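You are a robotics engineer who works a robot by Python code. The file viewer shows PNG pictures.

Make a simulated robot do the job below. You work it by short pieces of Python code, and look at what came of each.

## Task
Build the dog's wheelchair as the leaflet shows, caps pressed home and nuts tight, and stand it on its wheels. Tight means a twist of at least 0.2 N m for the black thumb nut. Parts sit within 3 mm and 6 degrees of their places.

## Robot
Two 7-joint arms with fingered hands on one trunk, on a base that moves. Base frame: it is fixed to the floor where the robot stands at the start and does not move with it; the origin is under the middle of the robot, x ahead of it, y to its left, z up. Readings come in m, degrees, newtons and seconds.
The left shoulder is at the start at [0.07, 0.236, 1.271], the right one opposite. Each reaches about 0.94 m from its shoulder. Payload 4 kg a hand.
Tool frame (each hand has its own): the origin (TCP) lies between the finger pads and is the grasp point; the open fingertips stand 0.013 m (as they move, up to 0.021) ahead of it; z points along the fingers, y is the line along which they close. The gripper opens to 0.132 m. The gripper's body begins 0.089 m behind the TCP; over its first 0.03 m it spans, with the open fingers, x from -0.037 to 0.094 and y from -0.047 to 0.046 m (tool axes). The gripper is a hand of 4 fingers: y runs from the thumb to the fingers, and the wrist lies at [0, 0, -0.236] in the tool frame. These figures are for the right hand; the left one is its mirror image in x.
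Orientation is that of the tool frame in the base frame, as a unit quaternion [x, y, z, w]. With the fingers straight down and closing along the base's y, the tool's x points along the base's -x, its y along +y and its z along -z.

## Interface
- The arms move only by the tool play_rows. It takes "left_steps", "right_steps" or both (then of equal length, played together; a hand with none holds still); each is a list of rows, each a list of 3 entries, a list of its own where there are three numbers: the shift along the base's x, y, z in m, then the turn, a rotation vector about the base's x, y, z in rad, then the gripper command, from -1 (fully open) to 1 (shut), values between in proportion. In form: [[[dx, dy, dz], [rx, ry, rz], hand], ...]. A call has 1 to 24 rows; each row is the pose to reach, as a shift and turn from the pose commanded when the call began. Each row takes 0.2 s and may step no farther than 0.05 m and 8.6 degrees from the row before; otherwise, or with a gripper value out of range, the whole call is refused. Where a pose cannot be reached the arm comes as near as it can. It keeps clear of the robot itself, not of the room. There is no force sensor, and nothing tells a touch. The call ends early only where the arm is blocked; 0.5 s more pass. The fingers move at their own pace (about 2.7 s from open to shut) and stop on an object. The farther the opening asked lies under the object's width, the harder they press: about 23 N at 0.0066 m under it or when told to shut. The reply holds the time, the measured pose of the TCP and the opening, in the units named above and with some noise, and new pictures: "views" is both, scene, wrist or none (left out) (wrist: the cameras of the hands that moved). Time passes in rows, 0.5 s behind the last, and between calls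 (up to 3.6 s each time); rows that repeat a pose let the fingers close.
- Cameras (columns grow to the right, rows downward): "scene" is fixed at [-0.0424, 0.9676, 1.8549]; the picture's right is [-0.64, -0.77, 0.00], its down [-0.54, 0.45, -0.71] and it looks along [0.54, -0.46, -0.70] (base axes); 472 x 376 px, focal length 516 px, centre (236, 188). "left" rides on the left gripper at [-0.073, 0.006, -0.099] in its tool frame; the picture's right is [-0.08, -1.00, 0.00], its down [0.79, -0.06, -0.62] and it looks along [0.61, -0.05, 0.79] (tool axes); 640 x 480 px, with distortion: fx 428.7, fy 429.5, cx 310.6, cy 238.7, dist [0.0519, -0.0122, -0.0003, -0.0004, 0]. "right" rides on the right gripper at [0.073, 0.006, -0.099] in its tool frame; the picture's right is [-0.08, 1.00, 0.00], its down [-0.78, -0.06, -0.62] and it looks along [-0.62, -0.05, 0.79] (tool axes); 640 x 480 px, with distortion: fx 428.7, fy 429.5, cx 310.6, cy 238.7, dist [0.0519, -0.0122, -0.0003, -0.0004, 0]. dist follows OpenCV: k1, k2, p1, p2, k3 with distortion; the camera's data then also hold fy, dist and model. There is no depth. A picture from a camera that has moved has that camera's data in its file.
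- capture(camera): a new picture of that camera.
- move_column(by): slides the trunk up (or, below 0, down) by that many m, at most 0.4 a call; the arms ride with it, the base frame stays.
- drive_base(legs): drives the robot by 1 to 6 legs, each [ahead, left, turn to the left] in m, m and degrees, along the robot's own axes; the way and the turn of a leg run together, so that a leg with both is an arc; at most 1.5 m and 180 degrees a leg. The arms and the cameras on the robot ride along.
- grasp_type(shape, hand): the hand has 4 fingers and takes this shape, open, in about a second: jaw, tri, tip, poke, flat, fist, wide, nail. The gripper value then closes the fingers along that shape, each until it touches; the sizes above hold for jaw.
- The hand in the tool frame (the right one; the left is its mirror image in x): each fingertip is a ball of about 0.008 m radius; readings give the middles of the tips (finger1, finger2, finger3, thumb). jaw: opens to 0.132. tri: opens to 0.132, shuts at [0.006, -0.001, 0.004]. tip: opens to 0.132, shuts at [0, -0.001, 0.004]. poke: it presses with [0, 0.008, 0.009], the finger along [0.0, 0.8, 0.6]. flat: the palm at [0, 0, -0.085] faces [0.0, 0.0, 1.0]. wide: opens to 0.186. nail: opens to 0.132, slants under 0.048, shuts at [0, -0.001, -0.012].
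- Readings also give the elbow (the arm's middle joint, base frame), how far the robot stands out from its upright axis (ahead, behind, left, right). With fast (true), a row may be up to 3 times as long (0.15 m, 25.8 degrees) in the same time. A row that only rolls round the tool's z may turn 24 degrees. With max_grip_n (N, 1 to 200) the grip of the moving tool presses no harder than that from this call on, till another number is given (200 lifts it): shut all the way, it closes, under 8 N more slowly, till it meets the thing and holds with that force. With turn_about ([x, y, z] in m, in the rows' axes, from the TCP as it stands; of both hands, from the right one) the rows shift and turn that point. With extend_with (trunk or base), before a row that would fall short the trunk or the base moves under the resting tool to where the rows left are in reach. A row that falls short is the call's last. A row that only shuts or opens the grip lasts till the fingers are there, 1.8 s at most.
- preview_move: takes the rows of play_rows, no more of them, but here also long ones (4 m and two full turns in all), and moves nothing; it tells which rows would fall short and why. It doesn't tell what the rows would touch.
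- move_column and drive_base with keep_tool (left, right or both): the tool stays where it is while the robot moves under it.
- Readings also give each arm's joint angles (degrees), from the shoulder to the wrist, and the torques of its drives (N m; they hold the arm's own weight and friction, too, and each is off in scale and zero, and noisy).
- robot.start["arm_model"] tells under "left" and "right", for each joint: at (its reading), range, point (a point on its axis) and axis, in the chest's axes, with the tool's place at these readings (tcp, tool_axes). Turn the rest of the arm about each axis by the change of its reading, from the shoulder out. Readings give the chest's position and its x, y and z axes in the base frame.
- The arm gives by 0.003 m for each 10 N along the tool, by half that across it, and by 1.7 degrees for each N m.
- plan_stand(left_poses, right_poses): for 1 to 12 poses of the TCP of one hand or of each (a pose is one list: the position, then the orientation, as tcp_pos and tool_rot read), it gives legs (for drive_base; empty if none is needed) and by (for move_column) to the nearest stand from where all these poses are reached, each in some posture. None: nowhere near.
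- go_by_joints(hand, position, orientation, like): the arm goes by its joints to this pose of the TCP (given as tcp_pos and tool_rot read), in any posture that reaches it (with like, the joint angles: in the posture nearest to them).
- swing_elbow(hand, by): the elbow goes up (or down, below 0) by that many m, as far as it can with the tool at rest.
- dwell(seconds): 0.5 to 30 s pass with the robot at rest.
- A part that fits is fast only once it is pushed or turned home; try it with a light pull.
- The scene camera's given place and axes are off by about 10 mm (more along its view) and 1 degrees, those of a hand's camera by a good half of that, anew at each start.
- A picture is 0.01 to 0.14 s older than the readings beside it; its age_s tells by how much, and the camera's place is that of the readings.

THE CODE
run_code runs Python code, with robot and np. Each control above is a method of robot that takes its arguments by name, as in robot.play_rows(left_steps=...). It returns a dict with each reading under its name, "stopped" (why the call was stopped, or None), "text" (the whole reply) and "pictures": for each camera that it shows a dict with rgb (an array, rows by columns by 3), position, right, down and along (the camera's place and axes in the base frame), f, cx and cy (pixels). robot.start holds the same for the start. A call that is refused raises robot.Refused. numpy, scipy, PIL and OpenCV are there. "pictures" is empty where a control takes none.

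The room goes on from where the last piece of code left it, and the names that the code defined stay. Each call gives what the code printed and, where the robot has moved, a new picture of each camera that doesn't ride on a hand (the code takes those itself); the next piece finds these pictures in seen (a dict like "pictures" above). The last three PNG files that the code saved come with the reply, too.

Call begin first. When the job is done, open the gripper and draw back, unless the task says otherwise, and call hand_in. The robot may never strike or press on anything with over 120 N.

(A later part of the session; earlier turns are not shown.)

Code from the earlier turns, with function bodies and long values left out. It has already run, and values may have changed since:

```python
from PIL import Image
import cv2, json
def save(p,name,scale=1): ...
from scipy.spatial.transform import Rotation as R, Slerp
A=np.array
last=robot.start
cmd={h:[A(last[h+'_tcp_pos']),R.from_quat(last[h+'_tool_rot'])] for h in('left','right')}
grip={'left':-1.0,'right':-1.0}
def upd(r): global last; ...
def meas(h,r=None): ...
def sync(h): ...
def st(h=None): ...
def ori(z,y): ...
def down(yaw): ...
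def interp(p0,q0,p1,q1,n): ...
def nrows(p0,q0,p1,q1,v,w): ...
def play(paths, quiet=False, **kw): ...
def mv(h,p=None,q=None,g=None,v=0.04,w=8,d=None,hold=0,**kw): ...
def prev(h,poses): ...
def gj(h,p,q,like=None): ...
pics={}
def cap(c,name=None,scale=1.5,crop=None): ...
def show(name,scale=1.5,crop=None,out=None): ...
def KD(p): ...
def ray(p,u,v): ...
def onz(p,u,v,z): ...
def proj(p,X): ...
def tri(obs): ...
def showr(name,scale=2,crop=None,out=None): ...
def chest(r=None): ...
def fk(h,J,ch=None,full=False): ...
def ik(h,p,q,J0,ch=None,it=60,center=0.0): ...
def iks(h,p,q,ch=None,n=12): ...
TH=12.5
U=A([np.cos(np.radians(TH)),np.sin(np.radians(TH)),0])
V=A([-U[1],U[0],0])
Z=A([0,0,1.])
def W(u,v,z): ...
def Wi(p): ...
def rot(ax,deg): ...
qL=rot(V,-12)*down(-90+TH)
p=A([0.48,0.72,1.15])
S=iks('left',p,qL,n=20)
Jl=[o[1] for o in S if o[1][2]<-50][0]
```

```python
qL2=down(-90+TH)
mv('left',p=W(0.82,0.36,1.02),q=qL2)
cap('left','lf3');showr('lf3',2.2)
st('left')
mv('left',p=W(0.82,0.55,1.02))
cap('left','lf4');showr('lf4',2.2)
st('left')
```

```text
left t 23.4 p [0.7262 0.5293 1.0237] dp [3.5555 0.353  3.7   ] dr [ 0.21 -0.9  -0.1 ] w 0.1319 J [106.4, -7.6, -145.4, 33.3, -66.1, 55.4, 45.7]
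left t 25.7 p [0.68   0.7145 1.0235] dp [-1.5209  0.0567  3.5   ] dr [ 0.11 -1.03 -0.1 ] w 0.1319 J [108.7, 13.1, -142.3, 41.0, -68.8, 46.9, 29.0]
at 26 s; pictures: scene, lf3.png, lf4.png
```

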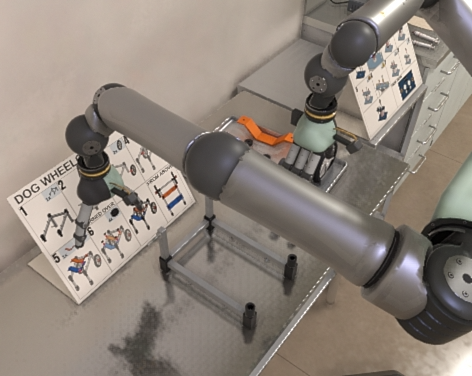

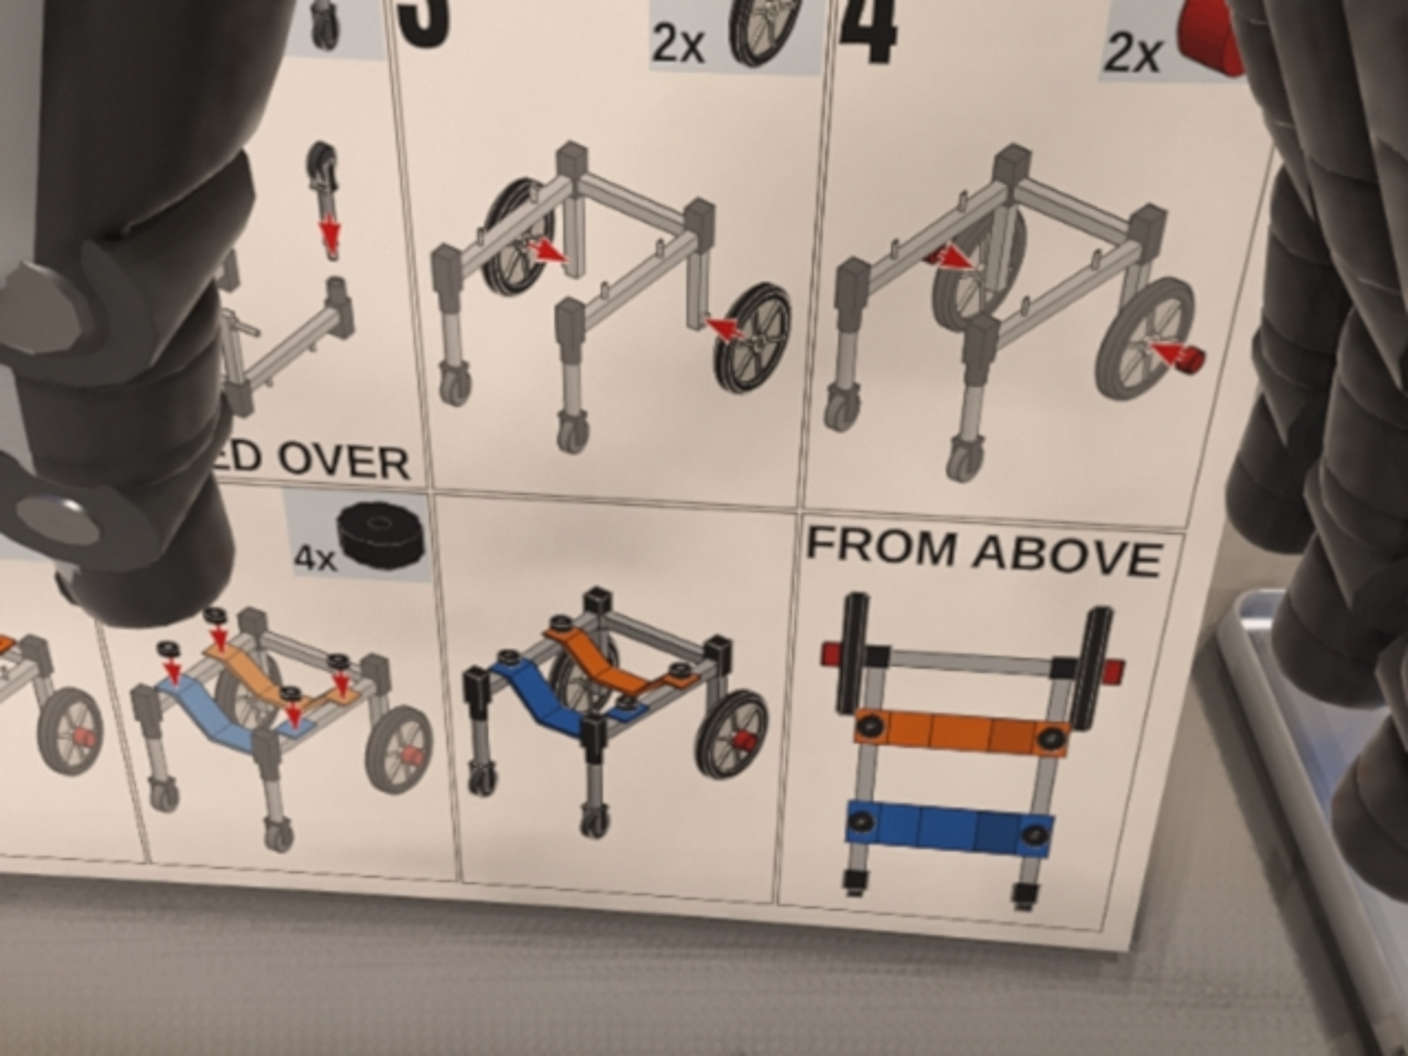

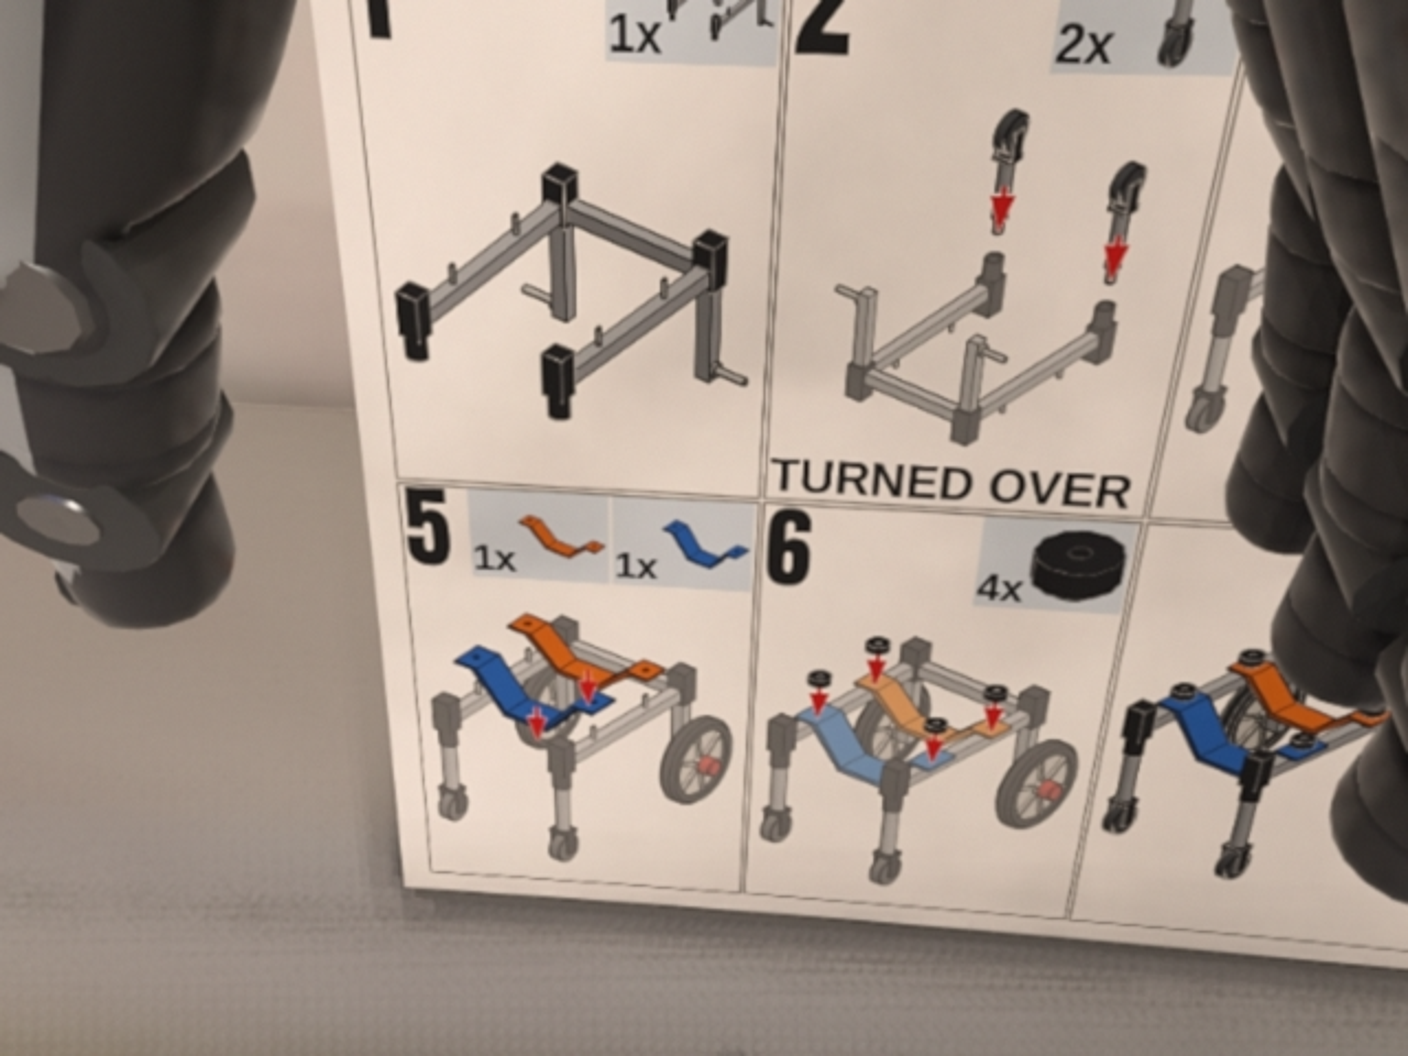

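```python
def avg(h,n=4):
    P=[];Q=[]
    for i in range(n):
        r=upd(robot.capture(camera='scene'));p,q=meas(h,r);P.append(p);Q.append(q.as_quat())
    return np.mean(P,0),R.from_quat(Q).mean(),np.std(P,0)
print(avg('left',6),last['time'])
def cap(c,name=None,scale=1.5,crop=None,n=3,sv=True):
    ims=[];P=[];Q=[];T=[];Wd=[]
    for i in range(n):
        r=upd(robot.capture(camera=c));p=r['pictures'][c];ims.append(p['rgb'].astype(np.float32))
        if c!='scene':
            a,b=meas(c);P.append(a);Q.append(b.as_quat());T.append(last[c+'_fingertips'])
    p=dict(p);p['rgb']=np.mean(ims,0).round().astype(np.uint8);p['cam']=c
    if c!='scene':
        p['tcp']=(np.mean(P,0),R.from_quat(Q).mean());p['tips']=np.mean(T,0);p['J']=last[c+'_joint angles']
        if c in globals().get('HE',{}): setcam(p)
    if name:
        pics[name]=p
        if sv: show(name,scale,crop)
    return p
def look(h,cam,tgt,roll=0):
    # tool pose such that the camera at cam looks at tgt; picture-down as near to world up/forward as possible
    c,M=NOM[h];al=A(tgt)-A(cam);al/=np.linalg.norm(al)
    dn=Z+0.5*U;dn=dn-al*(dn@al);dn/=np.linalg.norm(dn);dn=rot(al,roll).apply(dn)
    Cw=np.c_[np.cross(dn,al),dn,al];Q=Cw@M.T
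    return A(cam)-Q@c,R.from_matrix(Q)
NOM={}
for h,nm in(('left','lf1'),('right','r2')):
    p=pics[nm];P,Q=p['tcp']
    M=Q.inv().as_matrix()@np.c_[p['right'],p['down'],p['along']];M=R.from_matrix(M).as_matrix()
    NOM[h]=(Q.inv().apply(p['position']-P),M);print(NOM[h])
calL=[]
tg=W(0.90,0.46,0.92)
views=[(W(.66,.46,1.20),0),(W(.64,.66,1.18),20),(W(.68,.66,1.22),-20),(W(.78,.5,1.26),30),(W(.78,.45,1.26),-30),(W(.58,.5,1.12),-15),(W(.62,.34,1.2),-25),(W(.66,.36,1.18),20)]
for c,ro in views:
    p,q=look('left',c,tg,ro);J,e=ik('left',p,q,last['left_joint angles']);print(Wi(p),q.apply([0,0,1]),J.round(),round(e,4))
```

```text
Traceback (most recent call last):
  File "code11", line 7, in <module>
    print(avg('left',6),last['time'])
          ~~~^^^^^^^^^^
  File "code11", line 5, in avg
    r=upd(robot.capture(camera='scene'));p,q=meas(h,r);P.append(p);Q.append(q.as_quat())
                                             ~~~~^^^^^
  File "code2", line 15, in meas
    return A(r[h+'_tcp_pos']),R.from_quat(r[h+'_tool_rot'])
             ~^^^^^^^^^^^^^^
KeyError: 'left_tcp_pos'
at 26 s; pictures: none, as the robot has not moved
```

```python
for i in range(3):
    r=robot.capture(camera='left');print(r.keys(),r['text']);p=r['pictures']['left'];print(p['position'],p['along'],p['right'],p['rgb'][100,300:303].ravel())
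for i in range(3):
    r=upd(robot.dwell(seconds=0.5));print(r['time'],r['left_tcp_pos'],r['left_tool_rot'],r['left_joint angles'],r['left_joint torques'],r['left_fingertips'])
```

```text
dict_keys(['stopped', 'text', 'taken', 'pictures']) taken
[0.6066 0.6931 1.12  ] [ 0.6039  0.1815 -0.776 ] [-0.2903  0.9569 -0.002 ] [169 152 138 192 175 161 184 167 152]
dict_keys(['stopped', 'text', 'taken', 'pictures']) taken
[0.6066 0.6931 1.12  ] [ 0.6039  0.1815 -0.776 ] [-0.2903  0.9569 -0.002 ] [176 158 144 199 181 167 191 173 158]
dict_keys(['stopped', 'text', 'taken', 'pictures']) taken
[0.6066 0.6931 1.12  ] [ 0.6039  0.1815 -0.776 ] [-0.2903  0.9569 -0.002 ] [164 148 134 187 170 157 179 162 148]
26.2 [0.6799, 0.7146, 1.0235] [0.994, 0.108, 0.009, 0.0] [108.7, 13.1, -142.3, 41.0, -68.8, 46.9, 29.0] [26.06, -1.73, 3.37, -4.94, 0.04, 0.18, -0.03] [[-0.0231, 0.0736, 0.0048], [-0.0008, 0.0737, 0.0052], [0.0236, 0.0742, 0.0047], [-0.0002, -0.0764, 0.0047]]
26.7 [0.6799, 0.7145, 1.0235] [0.994, 0.108, 0.009, 0.0] [108.7, 13.1, -142.3, 41.0, -68.8, 46.9, 29.0] [26.15, -1.4, 3.09, -5.1, 0.01, 0.19, -0.08] [[-0.0231, 0.0736, 0.0048], [-0.0008, 0.0737, 0.0052], [0.0236, 0.0742, 0.0047], [-0.0002, -0.0764, 0.0047]]
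27.2 [0.6799, 0.7145, 1.0235] [0.994, 0.108, 0.009, 0.0] [108.7, 13.1, -142.3, 41.0, -68.8, 46.9, 29.0] [26.32, -1.2, 3.12, -5.02, 0.03, 0.22, -0.04] [[-0.0231, 0.0736, 0.0048], [-0.0008, 0.0737, 0.0052], [0.0236, 0.0742, 0.0047], [-0.0002, -0.0764, 0.0047]]
at 27 s; pictures: scene
```

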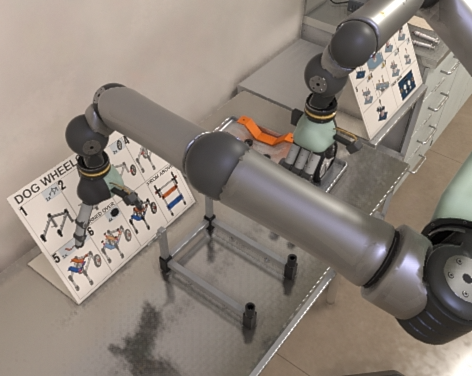

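```python
def cap(c,name=None,scale=1.5,crop=None,n=3,sv=True):
    ims=[]
    for i in range(n):
        r=robot.capture(camera=c);p=r['pictures'][c];ims.append(p['rgb'].astype(np.float32))
    p=dict(p);p['rgb']=np.mean(ims,0).round().astype(np.uint8);p['cam']=c
    p['nom']=(A(p['position']),R.from_matrix(np.c_[p['right'],p['down'],p['along']]).as_matrix())
    if c!='scene':
        p['tcp']=meas(c);p['tips']=A(last[c+'_fingertips']);p['J']=last[c+'_joint angles']
    if c in HE: setcam(p)
    if name:
        pics[name]=p
        if sv: show(name,scale,crop)
    return p
HE={}
def setcam(p):
    if 'nom' not in p:p['nom']=(A(p['position']),R.from_matrix(np.c_[p['right'],p['down'],p['along']]).as_matrix())
    o,C=p['nom'];x=HE[p['cam']]
    p['position']=o+C@x[:3];C2=C@R.from_rotvec(x[3:6]).as_matrix();p['right'],p['down'],p['along']=C2.T
def look(h,cam,tgt,roll=0):
    c,M=NOM[h];al=A(tgt)-A(cam);al/=np.linalg.norm(al)
    dn=Z+0.5*U;dn=dn-al*(dn@al);dn/=np.linalg.norm(dn);dn=rot(al,roll).apply(dn)
    Cw=np.c_[np.cross(dn,al),dn,al];Q=Cw@M.T
    return A(cam)-Q@c,R.from_matrix(Q)
NOM={}
for h in('left','right'):
    cs=[];Ms=[]
    for nm,p in pics.items():
        if p['cam']==h:
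            P,Q=p['tcp'];cs.append(Q.inv().apply(p['position']-P));Ms.append(Q.inv().as_matrix()@np.c_[p['right'],p['down'],p['along']])
    NOM[h]=(np.mean(cs,0),R.from_matrix(A(Ms)).mean().as_matrix());print(NOM[h],np.std(cs,0))
tg=W(0.90,0.46,0.92)
views=[(W(.66,.46,1.20),0),(W(.64,.66,1.18),20),(W(.68,.66,1.22),-20),(W(.78,.5,1.26),30),(W(.78,.45,1.26),-30),(W(.58,.5,1.12),-15),(W(.62,.34,1.2),-25),(W(.66,.36,1.18),20)]
for c,ro in views:
    p,q=look('left',c,tg,ro);J,e=ik('left',p,q,last['left_joint angles']);print(Wi(p),q.apply([0,0,1]),J.round(),round(e,4))
print(Wi(meas('right')[0]))
```

```text
(array([-0.0738,  0.0058, -0.0988]), array([[-0.0772,  0.7843,  0.6156],
       [-0.997 , -0.0606, -0.0478],
       [-0.0002, -0.6174,  0.7866]])) [0.0011 0.0007 0.0007]
(array([ 0.0733,  0.0056, -0.0996]), array([[-0.0766, -0.7844, -0.6155],
       [ 0.9971, -0.0614, -0.0459],
       [-0.0017, -0.6172,  0.7868]])) [0.0006 0.0007 0.001 ]
[0.7382 0.4601 1.1045] [ 0.0422  0.0092 -0.9991] [ 120.   23. -120.   72.  -81.   29.   41.] 0.0001
[0.7154 0.6023 1.1012] [ 0.2276 -0.0649 -0.9716] [ 129.   49. -128.   89.  -69.   23.   -6.] 0.0
[0.742  0.6014 1.1308] [-0.0081 -0.4449 -0.8955] [ 123.   26. -146.   49.  -66.   81.    3.] 0.0999
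[0.8188 0.488  1.1434] [-0.2518  0.2253 -0.9412] [ 133.  -12. -146.   56.  -37.   90.   15.] 0.3964
[0.8188 0.452  1.1429] [-0.1608 -0.3441 -0.9251] [  99.    7. -146.    5.   20.  110.  135.] 0.0698
[0.6826 0.4864 1.0527] [ 0.3759 -0.1584 -0.913 ] [ 116.   56. -112.  111.  -62.    5.   57.] 0.0001
[0.7021 0.3745 1.1145] [ 0.231  -0.0226 -0.9727] [114.  29. -99.  93. -82.  12.  94.] 0.0002
[0.7385 0.3943 1.0911] [-0.033   0.3602 -0.9323] [ 121.   -4. -135.   62.  -83.   35.   47.] 0.0002
[0.5124 0.2454 1.1205]
at 27 s; pictures: none, as the robot has not moved
```

```python
sync('left');sync('right')
mv('right',p=W(0.52,-0.02,1.15))
def go(h,p=None,q=None,d=None,fix=True,**kw):
    # free move, with a check that every row is in reach
    p0,q0=cmd[h];p1=(A(p,float) if p is not None else p0)+(A(d,float) if d is not None else 0);q1=q if q is not None else q0
    r=robot.preview_move(**{h+'_steps':[[list(map(float,p1-p0)),list(map(float,(q1*q0.inv()).as_rotvec())),float(grip[h])]]})
    if not r['text'].startswith('every row'):
        print('NOT IN REACH',r['text'].split('\n')[0]);return False
    return mv(h,p1,q1,**kw)
views=[(W(.66,.46,1.20),0),(W(.64,.66,1.18),20),(W(.60,.70,1.22),-10),(W(.58,.5,1.14),-15),(W(.62,.34,1.2),-25),(W(.66,.36,1.18),20),(W(.62,.5,1.25),40),(W(.66,.45,1.16),-40)]
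for i,(c,ro) in enumerate(views):
    p,q=look('left',c,tg,ro)
    if go('left',p,q,hold=1):
        cap('left','cl%d'%i,sv=False);st('left')
def sheet(names,out,cols=3,s=0.7):
    ims=[cv2.resize(pics[n]['rgb'],None,fx=s,fy=s,interpolation=cv2.INTER_AREA) for n in names if n in pics]
    while len(ims)%cols: ims.append(ims[0]*0)
    Image.fromarray(np.vstack([np.hstack(ims[i:i+cols]) for i in range(0,len(ims),cols)])).save(out+'.png')
sheet(['cl%d'%i for i in range(8)],'sheet')
```

```text
left t 31.7 p [0.6226 0.6077 1.1017] dp [ 1.4485 -1.2399 -2.8234] dr [0.2  0.17 0.19] w 0.1319 J [123.4, 21.8, -126.0, 74.7, -75.2, 33.4, 44.1]
left t 33.6 p [0.5708 0.7422 1.0979] dp [ 2.6632 -0.6308 -3.3069] dr [-0.05  0.03  0.31] w 0.1319 J [130.2, 49.0, -129.2, 89.5, -68.4, 23.0, -4.7]
left t 35.1 p [0.5209 0.7709 1.1439] dp [1.2205 0.8995 1.7974] dr [ 0.21 -0.05  0.17] w 0.1319 J [132.9, 51.6, -132.3, 74.6, -79.3, 47.0, -3.3]
left t 36.9 p [0.5609 0.6228 1.0699] dp [2.7751 0.4991 1.6096] dr [-0.31 -0.14  0.07] w 0.1319 J [121.5, 54.1, -116.0, 109.3, -62.2, 10.6, 58.6]
left t 38.5 p [0.6051 0.5165 1.1151] dp [ 0.7125 -1.0912  0.5739] dr [-0.18  0.14  0.24] w 0.1319 J [122.7, 27.6, -111.6, 95.6, -72.3, 17.9, 98.1]
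left t 40.4 p [0.6381 0.5431 1.0916] dp [ 2.4707 -1.6519  0.5038] dr [-0.11 -0.04  0.36] w 0.1319 J [124.4, -6.2, -141.9, 66.0, -75.5, 41.2, 51.7]
left t 42.7 p [0.5768 0.6295 1.1584] dp [ 1.4205 -0.4938  3.5123] dr [ 0.03 -0.26  0.28] w 0.1319 J [141.6, 13.2, -140.6, 94.5, -70.1, 29.2, 22.7]
left t 46.3 p [0.6328 0.6023 1.0705] dp [ 2.5331 -0.2994 -0.7425] dr [-0.01  0.13 -0.  ] w 0.1319 J [116.0, 45.0, -116.0, 90.9, -55.0, 22.7, 80.5]
at 46 s; pictures: scene, sheet.png
```

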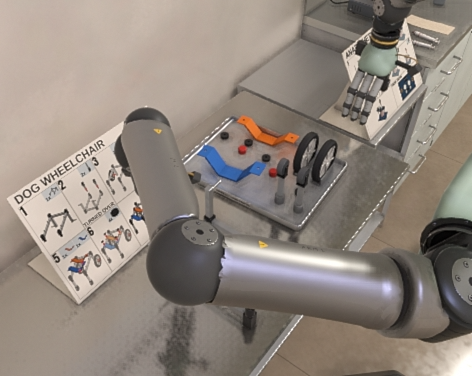

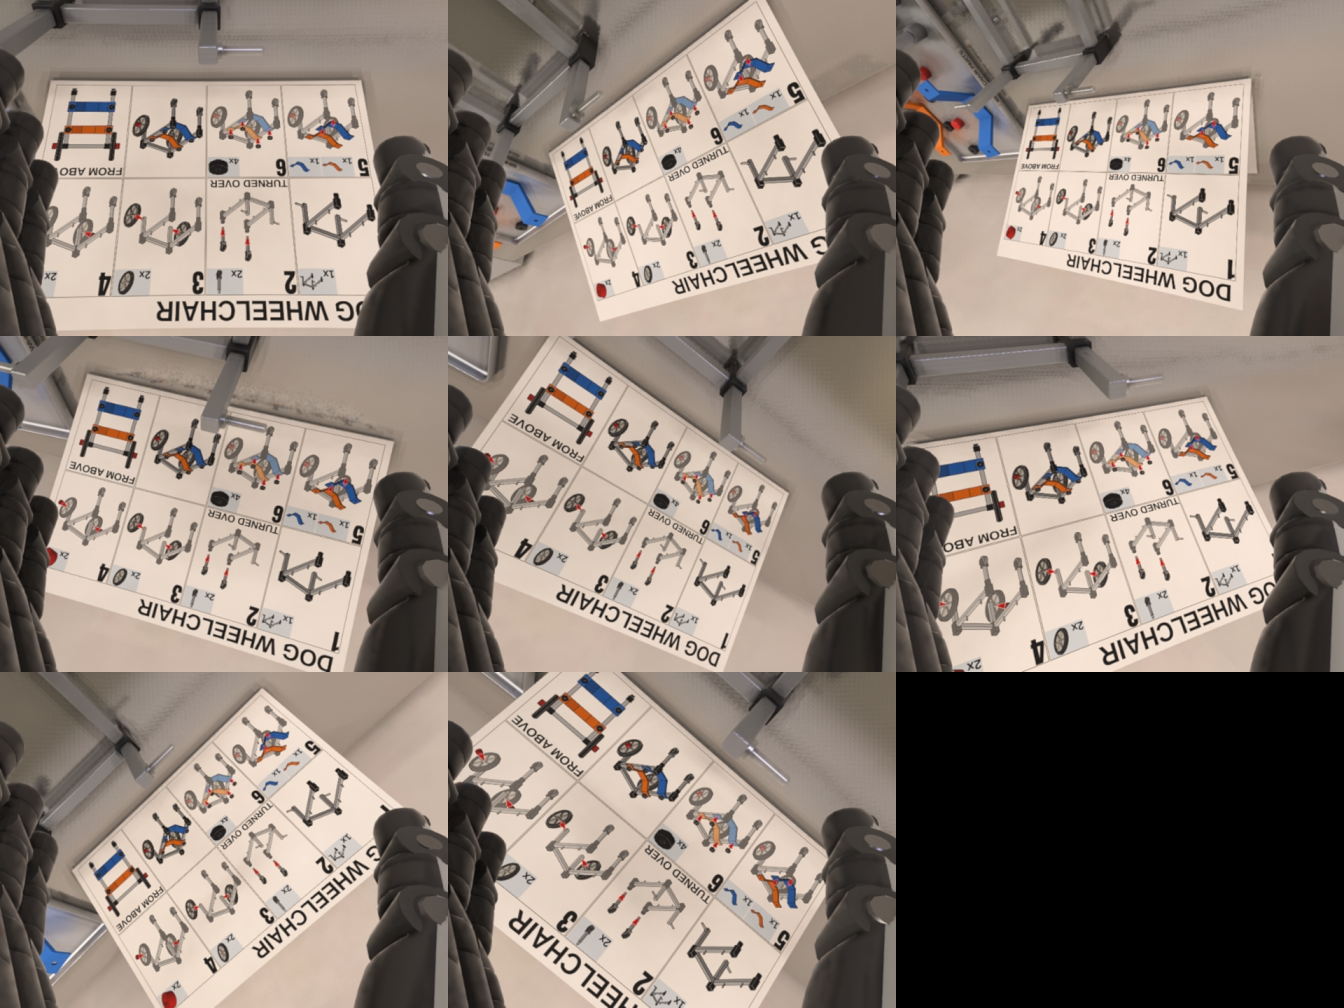

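```python
for i in range(3):
    upd(robot.dwell(seconds=0.5));st('left');print(last['chest position'],last['robot x, y, heading'],last['chest axes'])
go('left',W(0.60,0.75,1.15),down(-90+TH))
st('left')
go('right',W(0.60,0.20,1.15),down(90+TH))
tg=W(0.90,0.40,0.92)
views=[(W(.62,.36,1.20),0),(W(.64,.2,1.18),-20),(W(.62,.16,1.22),10),(W(.58,.36,1.14),15),(W(.6,.46,1.2),25),(W(.64,.44,1.18),-20),(W(.62,.32,1.25),-40),(W(.66,.36,1.16),40)]
for i,(c,ro) in enumerate(views):
    p,q=look('right',c,tg,ro)
    if go('right',p,q,hold=3):
        cap('right','cr%d'%i,sv=False);st('right')
sheet(['cr%d'%i for i in range(8)],'sheet')
```

```text
left t 46.8 p [0.6348 0.6019 1.0714] dp [ 4.5331 -0.6994  0.1575] dr [0.03 0.02 0.02] w 0.1319 J [116.0, 44.8, -116.0, 90.7, -55.1, 22.8, 80.5]
[0.0496, 0.267, 1.2713] [0.0447, 0.2645, 12.4] [[0.977, 0.2133, -0.0034], [-0.2133, 0.977, 0.0], [0.0033, 0.0007, 1.0]]
left t 47.3 p [0.6347 0.6019 1.0713] dp [ 4.4331 -0.6994  0.0575] dr [0.03 0.02 0.02] w 0.1319 J [116.0, 44.8, -116.0, 90.7, -55.1, 22.8, 80.5]
[0.0496, 0.267, 1.2713] [0.0447, 0.2645, 12.4] [[0.977, 0.2133, -0.0034], [-0.2133, 0.977, 0.0], [0.0033, 0.0007, 1.0]]
left t 47.8 p [0.6347 0.602  1.0713] dp [ 4.4331 -0.5994  0.0575] dr [0.03 0.02 0.02] w 0.1319 J [116.0, 44.8, -116.0, 90.7, -55.1, 22.8, 80.5]
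[0.0496, 0.267, 1.2713] [0.0447, 0.2645, 12.4] [[0.977, 0.2133, -0.0034], [-0.2133, 0.977, 0.0], [0.0033, 0.0007, 1.0]]
NOT IN REACH left hand would fall short: row 1 (row 1: joint 3, 5 at its end (1 is at the shoulder); short by 0.035 m and 4.0 degrees; another posture of the arm reaches the last pose; with extend_with the robot looks for a place from which the rows are in reach)
left t 47.8 p [0.6347 0.602  1.0713] dp [ 4.4331 -0.5994  0.0575] dr [0.03 0.02 0.02] w 0.1319 J [116.0, 44.8, -116.0, 90.7, -55.1, 22.8, 80.5]
right t 52.5 p [0.6091 0.5144 1.1126] dp [ 1.8554 -1.4254  2.2498] dr [ 0.04 -0.24  0.25] w 0.1318 J [124.8, -16.0, -124.1, 60.2, -60.8, 43.9, 71.1]
right t 54.5 p [0.6429 0.4068 1.0985] dp [ 0.2795  0.631  -1.7888] dr [ 0.02 -0.27  0.08] w 0.1319 J [131.0, 3.9, -129.1, 87.6, -46.6, 30.3, 43.0]
right t 56.2 p [0.6242 0.3673 1.1375] dp [-1.5993  0.8612 -1.8538] dr [-0.25 -0.3  -0.07] w 0.1319 J [127.6, 22.0, -121.5, 89.9, -46.9, 40.6, 55.1]
right t 58.9 p [0.5805 0.5088 1.0686] dp [-1.9124 -2.8092  1.2365] dr [-0.06 -0.08 -0.04] w 0.1319 J [120.6, 0.0, -114.0, 89.5, -52.4, 12.8, 95.7]
STOPPED far from aim
time: 60.5
left_tcp_pos: [0.6406, 0.6215, 1.087]
left_tool_rot: [0.915, 0.319, 0.065, 0.238]
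left_gripper_width: 0.1319
left_shape: jaw
left_fingertips: [[-0.0231, 0.0736, 0.0048], [-0.0008, 0.0737, 0.0052], [0.0236, 0.0742, 0.0047], [-0.0002, -0.0764, 0.0047]]
left_joint angles: [116.0, 44.2, -116.2, 83.2, -56.4, 31.6, 74.1]
left_joint torques: [5.27, -17.38, 4.36, 8.89, 1.46, -0.6, 0.5]
left_elbow: [0.2588, 0.7803, 1.3788]
right_tcp_pos: [0.5772, 0.5764, 1.1019]
right_tool_rot: [0.07, 0.985, 0.129, 0.091]
right_gripper_width: 0.1318
right_shape: jaw
right_fingertips: [[0.0237, 0.0718, 0.0063
right t 60.5 p [0.5772 0.5764 1.1019] dp [  2.1001  -5.5009 -11.9867] dr [ 1.64 -1.05  0.94] w 0.1318 J [119.0, -13.2, -109.5, 67.0, -62.1, 23.0, 107.4]
NOT IN REACH right hand would fall short: row 1 (row 1: the arm would meet the robot's body; short by 0.037 m and 44.0 degrees; no clear posture reaches the last pose from here; it does with the base 0.141 m ahead and 0.141 to the left; it does with the tool turned by [27.0, -9.0, 8.0] degrees about the base axes; with extend_with the robot looks for a place from which the rows are in reach)
NOT IN REACH right hand would fall short: row 1 (row 1: the arm would meet the robot's body; short by 0.1 m and 66.0 degrees; no clear posture reaches the last pose from here; it does with the base 0.071 m ahead and 0.071 to the left; it does with the tool turned by [14.0, 4.0, 4.0] degrees about the base axes; with extend_with the robot looks for a place from which the rows are in reach)
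STOPPED far from aim
time: 62.2
left_tcp_pos: [0.6469, 0.5997, 1.0814]
left_tool_rot: [0.906, 0.369, 0.063, 0.198]
left_gripper_width: 0.1321
left_shape: jaw
left_fingertips: [[-0.0235, 0.0801, 0.003], [-0.0008, 0.0737, 0.0052], [0.0236, 0.0742, 0.0047], [-0.0006, -0.0757, 0.0032]]
left_joint angles: [116.5, 39.9, -116.0, 84.1, -58.6, 27.5, 83.3]
left_joint torques: [7.23, 0.51, -2.79, 12.25, -7.45, 5.12, -2.65]
left_elbow: [0.2737, 0.7593, 1.3841]
right_tcp_pos: [0.6187, 0.5422, 1.0739]
right_tool_rot: [0.024, 0.972, 0.23, 0.044]
right_gripper_width: 0.1317
right_shape: jaw
right_fingertips: [[0.0223, 0.0743, 0.0
right t 62.2 p [0.6187 0.5422 1.0739] dp [-26.7554  13.376    2.7254] dr [-3.49 -3.67  3.7 ] w 0.1317 J [112.1, 3.0, -109.5, 76.7, -48.7, 19.3, 99.0]
at 62 s; pictures: scene, sheet.png
```

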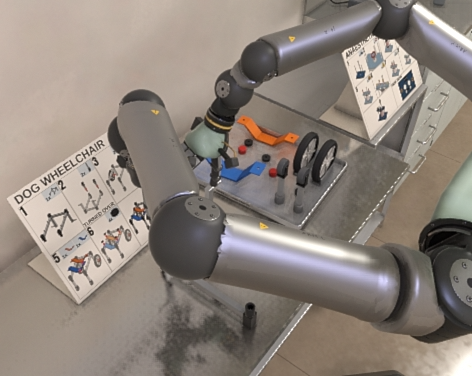

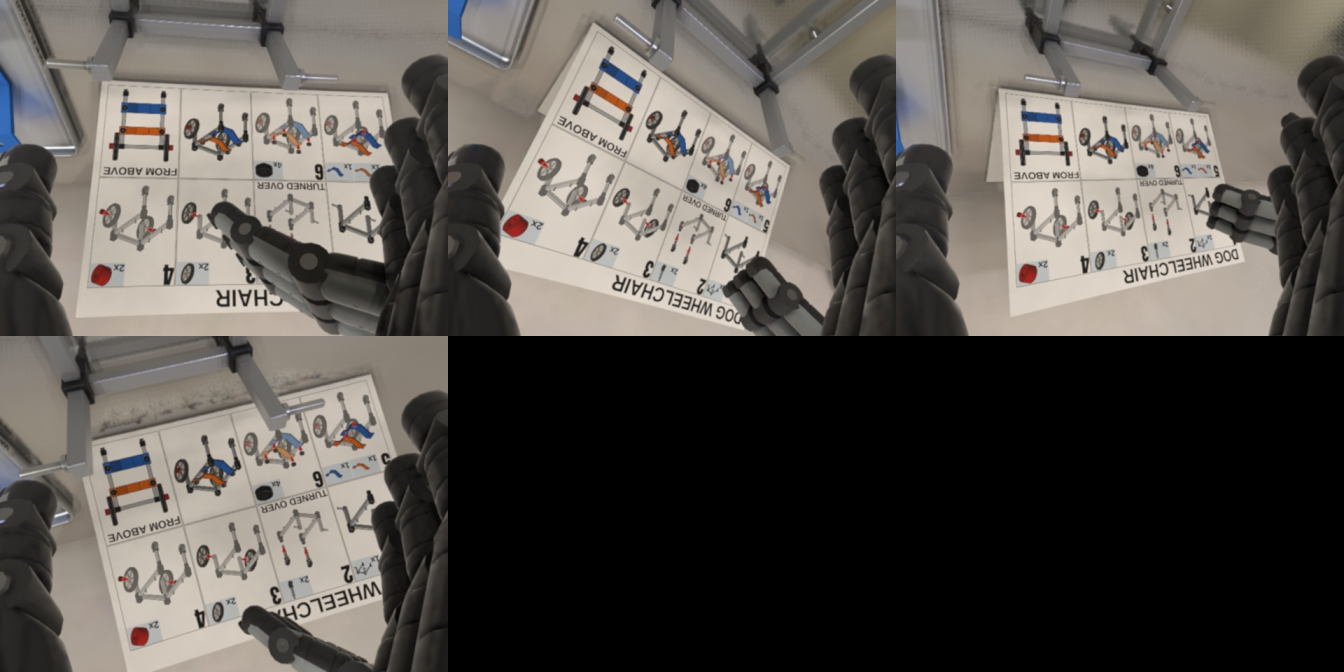

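```python
print(last['text'])
for h in('left','right'):
    p,q=meas(h);print(h,'tips',A([Wi(x) for x in p+q.apply(last[h+'_fingertips'])]),'palm',Wi(p+q.apply([0,0,-0.11])),'wrist',Wi(p+q.apply([0,0,-0.236])),'cam',Wi(p+q.apply(NOM[h][0])),'axes',[Wi(a) for a in q.as_matrix().T])
cap('left','a');cap('right','b');cap('scene','c',3)
```

```text
time: 62.2
left_tcp_pos: [0.6469, 0.5997, 1.0814]
left_tool_rot: [0.906, 0.369, 0.063, 0.198]
left_gripper_width: 0.1321
left_shape: jaw
left_fingertips: [[-0.0235, 0.0801, 0.003], [-0.0008, 0.0737, 0.0052], [0.0236, 0.0742, 0.0047], [-0.0006, -0.0757, 0.0032]]
left_joint angles: [116.5, 39.9, -116.0, 84.1, -58.6, 27.5, 83.3]
left_joint torques: [7.23, 0.51, -2.79, 12.25, -7.45, 5.12, -2.65]
left_elbow: [0.2737, 0.7593, 1.3841]
right_tcp_pos: [0.6187, 0.5422, 1.0739]
right_tool_rot: [0.024, 0.972, 0.23, 0.044]
right_gripper_width: 0.1317
right_shape: jaw
right_fingertips: [[0.0223, 0.0743, 0.0046], [0.0005, 0.0743, 0.0053], [-0.0228, 0.0732, 0.0054], [0.0001, -0.0762, 0.0044]]
right_joint angles: [112.1, 3.0, -109.5, 76.7, -48.7, 19.3, 99.0]
right_joint torques: [35.16, 28.19, 3.56, -26.33, -0.67, -8.74, 2.62]
right_elbow: [0.4787, 0.1282, 1.3946]
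right joints allow a turn about the tool's z of: [90.0, -300.0]
trunk travel left (down, up): [-0.75, 0.19]
robot x, y, heading: [0.0447, 0.2645, 12.4]
stands out: [0.729, 0.288, 0.521, 0.303]
chest position: [0.0501, 0.2676, 1.27]
chest axes: [[0.977, 0.2132, -0.0045], [-0.2132, 0.977, -0.0011], [0.0041, 0.002, 1.0]]
left tips [[0.781  0.3702 1.1119]
 [0.7976 0.3862 1.1065]
 [0.8186 0.3987 1.1064]
 [0.7245 0.5025 1.0478]] palm [0.7409 0.4852 1.1819] wrist [0.7174 0.5307 1.297 ] cam [0.6828 0.4382 1.1763] axes [array([ 0.8528,  0.5212, -0.032 ]), array([ 0.4878, -0.7732,  0.4052]), array([ 0.1865, -0.3612, -0.9137])]
right tips [[0.7172 0.468  1.1015]
 [0.7382 0.4621 1.1025]
 [0.7603 0.4547 1.1037]
 [0.7054 0.3313 1.0358]] palm [0.7004 0.35   1.1718] wrist [0.6764 0.2979 1.284 ] cam [0.6335 0.3797 1.1596] axes [array([-0.9569,  0.2806, -0.0745]), array([0.2191, 0.8662, 0.4491]), array([ 0.1906,  0.4135, -0.8903])]
at 62 s; pictures: a.png, b.png, c.png
```

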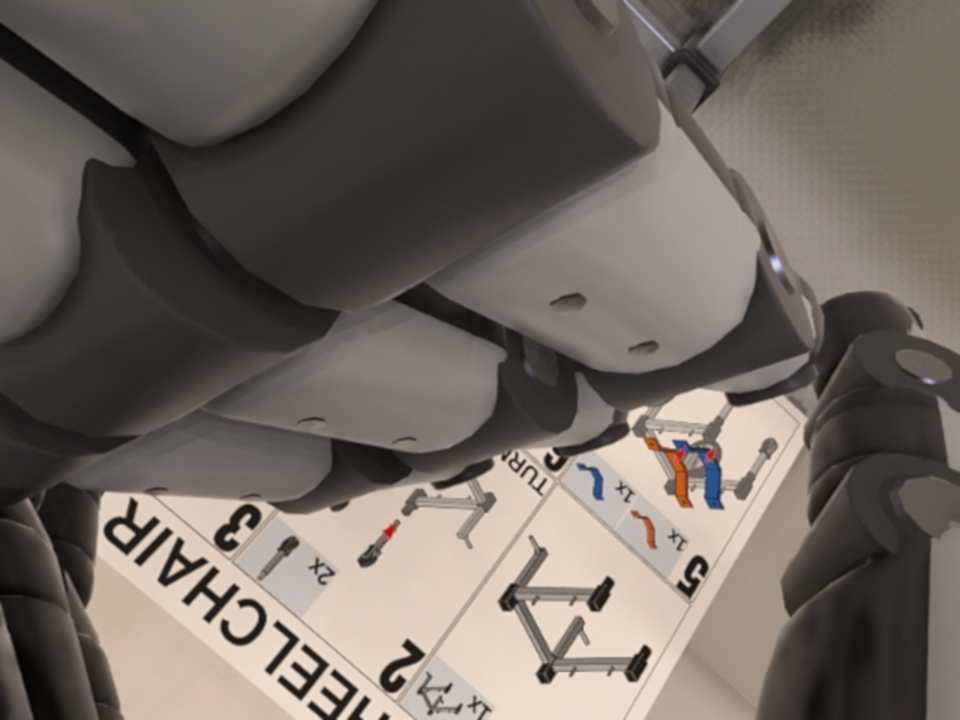

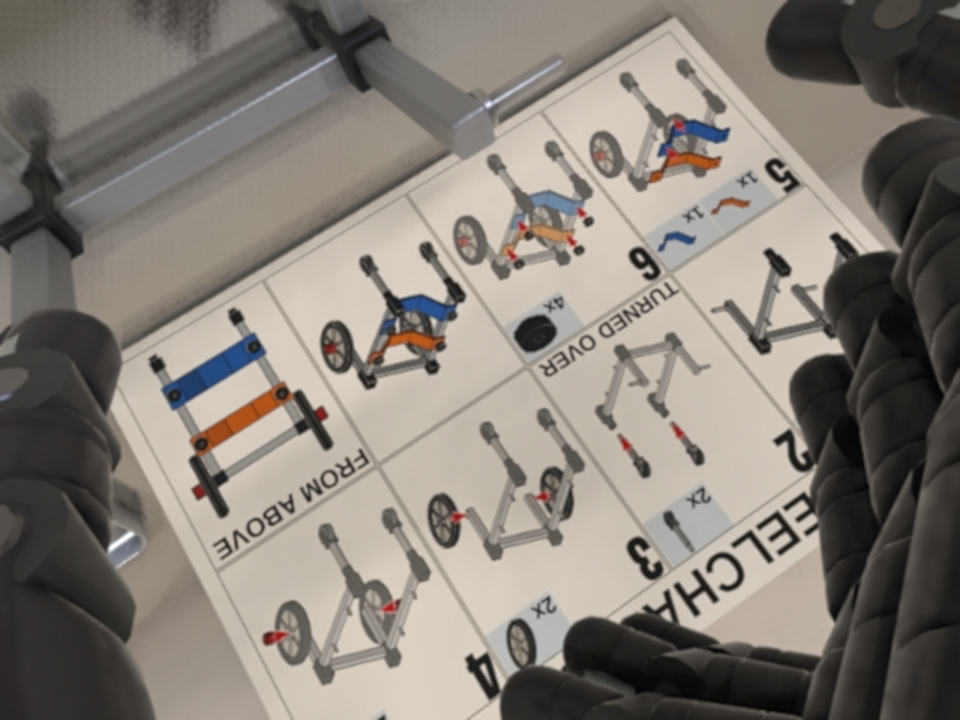

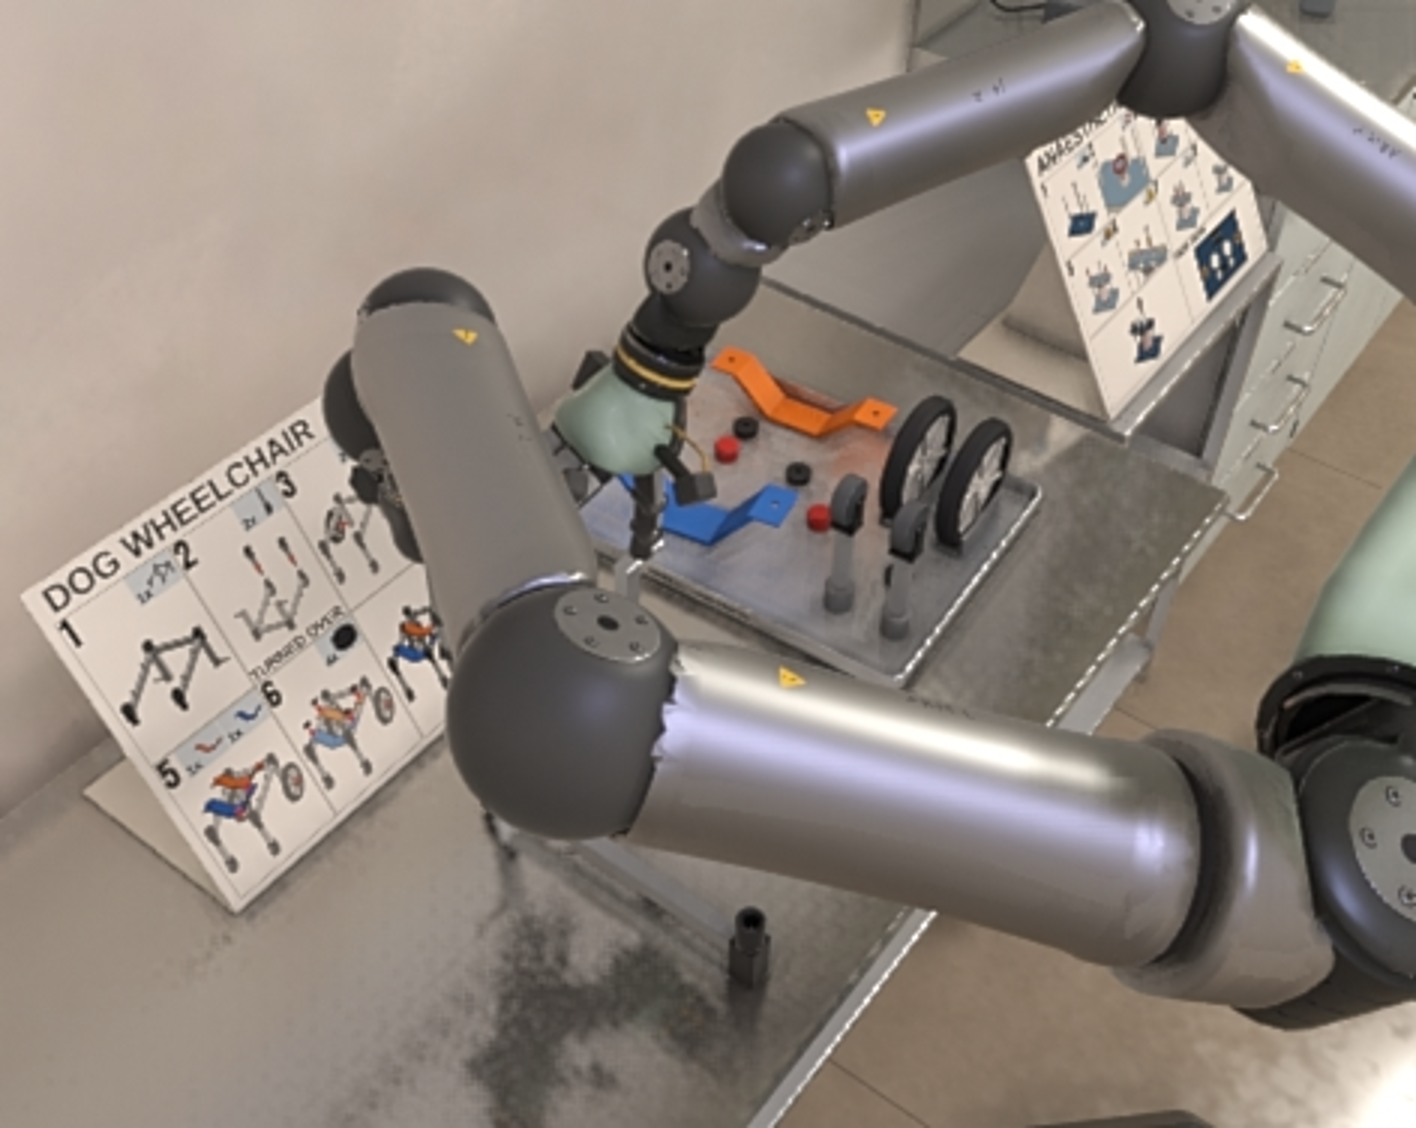

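```python
ok=mv('right',d=W(-0.035,-0.04,0),v=0.015)
print(ok);st()
print(last['left_joint torques'],last['right_joint torques'],last['left_fingertips'])
class Stop(Exception):pass
_play=play
def play(paths,soft=False,**kw):
    ok=_play(paths,**kw)
    if not ok and not soft: raise Stop('move failed')
    return ok
def reach(h,p1,q1):
    p0,q0=cmd[h]
    r=robot.preview_move(**{h+'_steps':[[list(map(float,p1-p0)),list(map(float,(q1*q0.inv()).as_rotvec())),float(grip[h])]]})
    t=r['text'].split('\n')[0]
    return t.startswith('every row'),t
def go(h,p=None,q=None,d=None,**kw):
    p0,q0=cmd[h];p1=(A(p,float) if p is not None else p0)+(A(d,float) if d is not None else 0);q1=q if q is not None else q0
    ok,t=reach(h,p1,q1)
    if not ok: raise Stop('NOT IN REACH '+t)
    return mv(h,p1,q1,**kw)
```

```text
STOPPED far from aim
time: 63.5
left_tcp_pos: [0.6375, 0.6022, 1.0762]
left_tool_rot: [0.91, 0.346, 0.089, 0.209]
left_gripper_width: 0.1321
left_shape: jaw
left_fingertips: [[-0.0225, 0.0687, 0.0085], [-0.0008, 0.0737, 0.0052], [0.0236, 0.0742, 0.0047], [-0.0002, -0.0756, 0.0039]]
left_joint angles: [116.2, 44.2, -115.6, 89.7, -55.6, 23.5, 81.8]
left_joint torques: [13.82, -2.73, 4.22, 2.68, -2.06, 1.46, -0.92]
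left_elbow: [0.257, 0.7794, 1.3779]
right_tcp_pos: [0.61, 0.4909, 1.0799]
right_tool_rot: [0.054, 0.972, 0.229, 0.012]
right_gripper_width: 0.1318
right_shape: jaw
right_fingertips: [[0.0223, 0.0743, 0.004
right t 63.5 p [0.61   0.4909 1.0799] dp [16.8128 -4.6728  6.    ] dr [ 0.13  4.36 -2.5 ] w 0.1318 J [112.3, 11.7, -107.2, 85.0, -51.2, 19.9, 101.2]
False
left t 63.5 p [0.6375 0.6022 1.0762] dp [ 7.2331 -0.3994  4.9575] dr [-0.47  0.64  1.36] w 0.1321 J [116.2, 44.2, -115.6, 89.7, -55.6, 23.5, 81.8]
right t 63.5 p [0.61   0.4909 1.0799] dp [0. 0. 0.] dr [0. 0. 0.] w 0.1318 J [112.3, 11.7, -107.2, 85.0, -51.2, 19.9, 101.2]
[13.82, -2.73, 4.22, 2.68, -2.06, 1.46, -0.92] [27.38, 7.39, 11.03, -8.42, 1.0, -3.03, 0.76] [[-0.0225, 0.0687, 0.0085], [-0.0008, 0.0737, 0.0052], [0.0236, 0.0742, 0.0047], [-0.0002, -0.0756, 0.0039]]
at 63 s; pictures: scene
```

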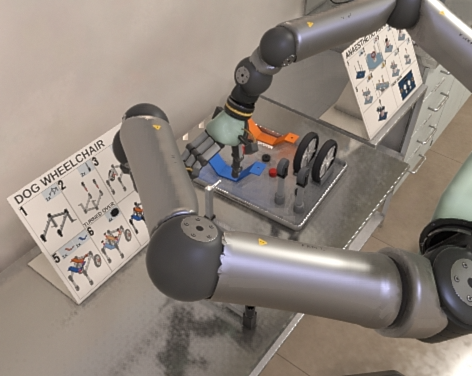

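```python
for h in('left','right'):
    p,q=meas(h);print(h,'tips',A([Wi(x) for x in p+q.apply(last[h+'_fingertips'])]),'palm',Wi(p+q.apply([0,0,-0.11])),'cam',Wi(p+q.apply(NOM[h][0])),'axes',[Wi(a) for a in q.as_matrix().T])
cap('left','a');cap('right','b');cap('scene','c',3)
```

```text
left tips [[0.7648 0.3817 1.0986]
 [0.7852 0.3897 1.1041]
 [0.8065 0.4015 1.1052]
 [0.7207 0.5077 1.0393]] palm [0.7274 0.4915 1.1748] cam [0.6682 0.4465 1.166 ] axes [array([0.8714, 0.4903, 0.0174]), array([ 0.4331, -0.7854,  0.4422]), array([ 0.2305, -0.3778, -0.8967])]
right tips [[0.7029 0.4193 1.109 ]
 [0.7236 0.4125 1.1083]
 [0.7446 0.403  1.1079]
 [0.6803 0.2846 1.042 ]] palm [0.6861 0.3007 1.1783] cam [0.6198 0.3335 1.1716] axes [array([-0.9464,  0.3229,  0.0014]), array([0.2896, 0.8467, 0.4463]), array([ 0.143 ,  0.4228, -0.8949])]
at 63 s; pictures: a.png, b.png, c.png
```

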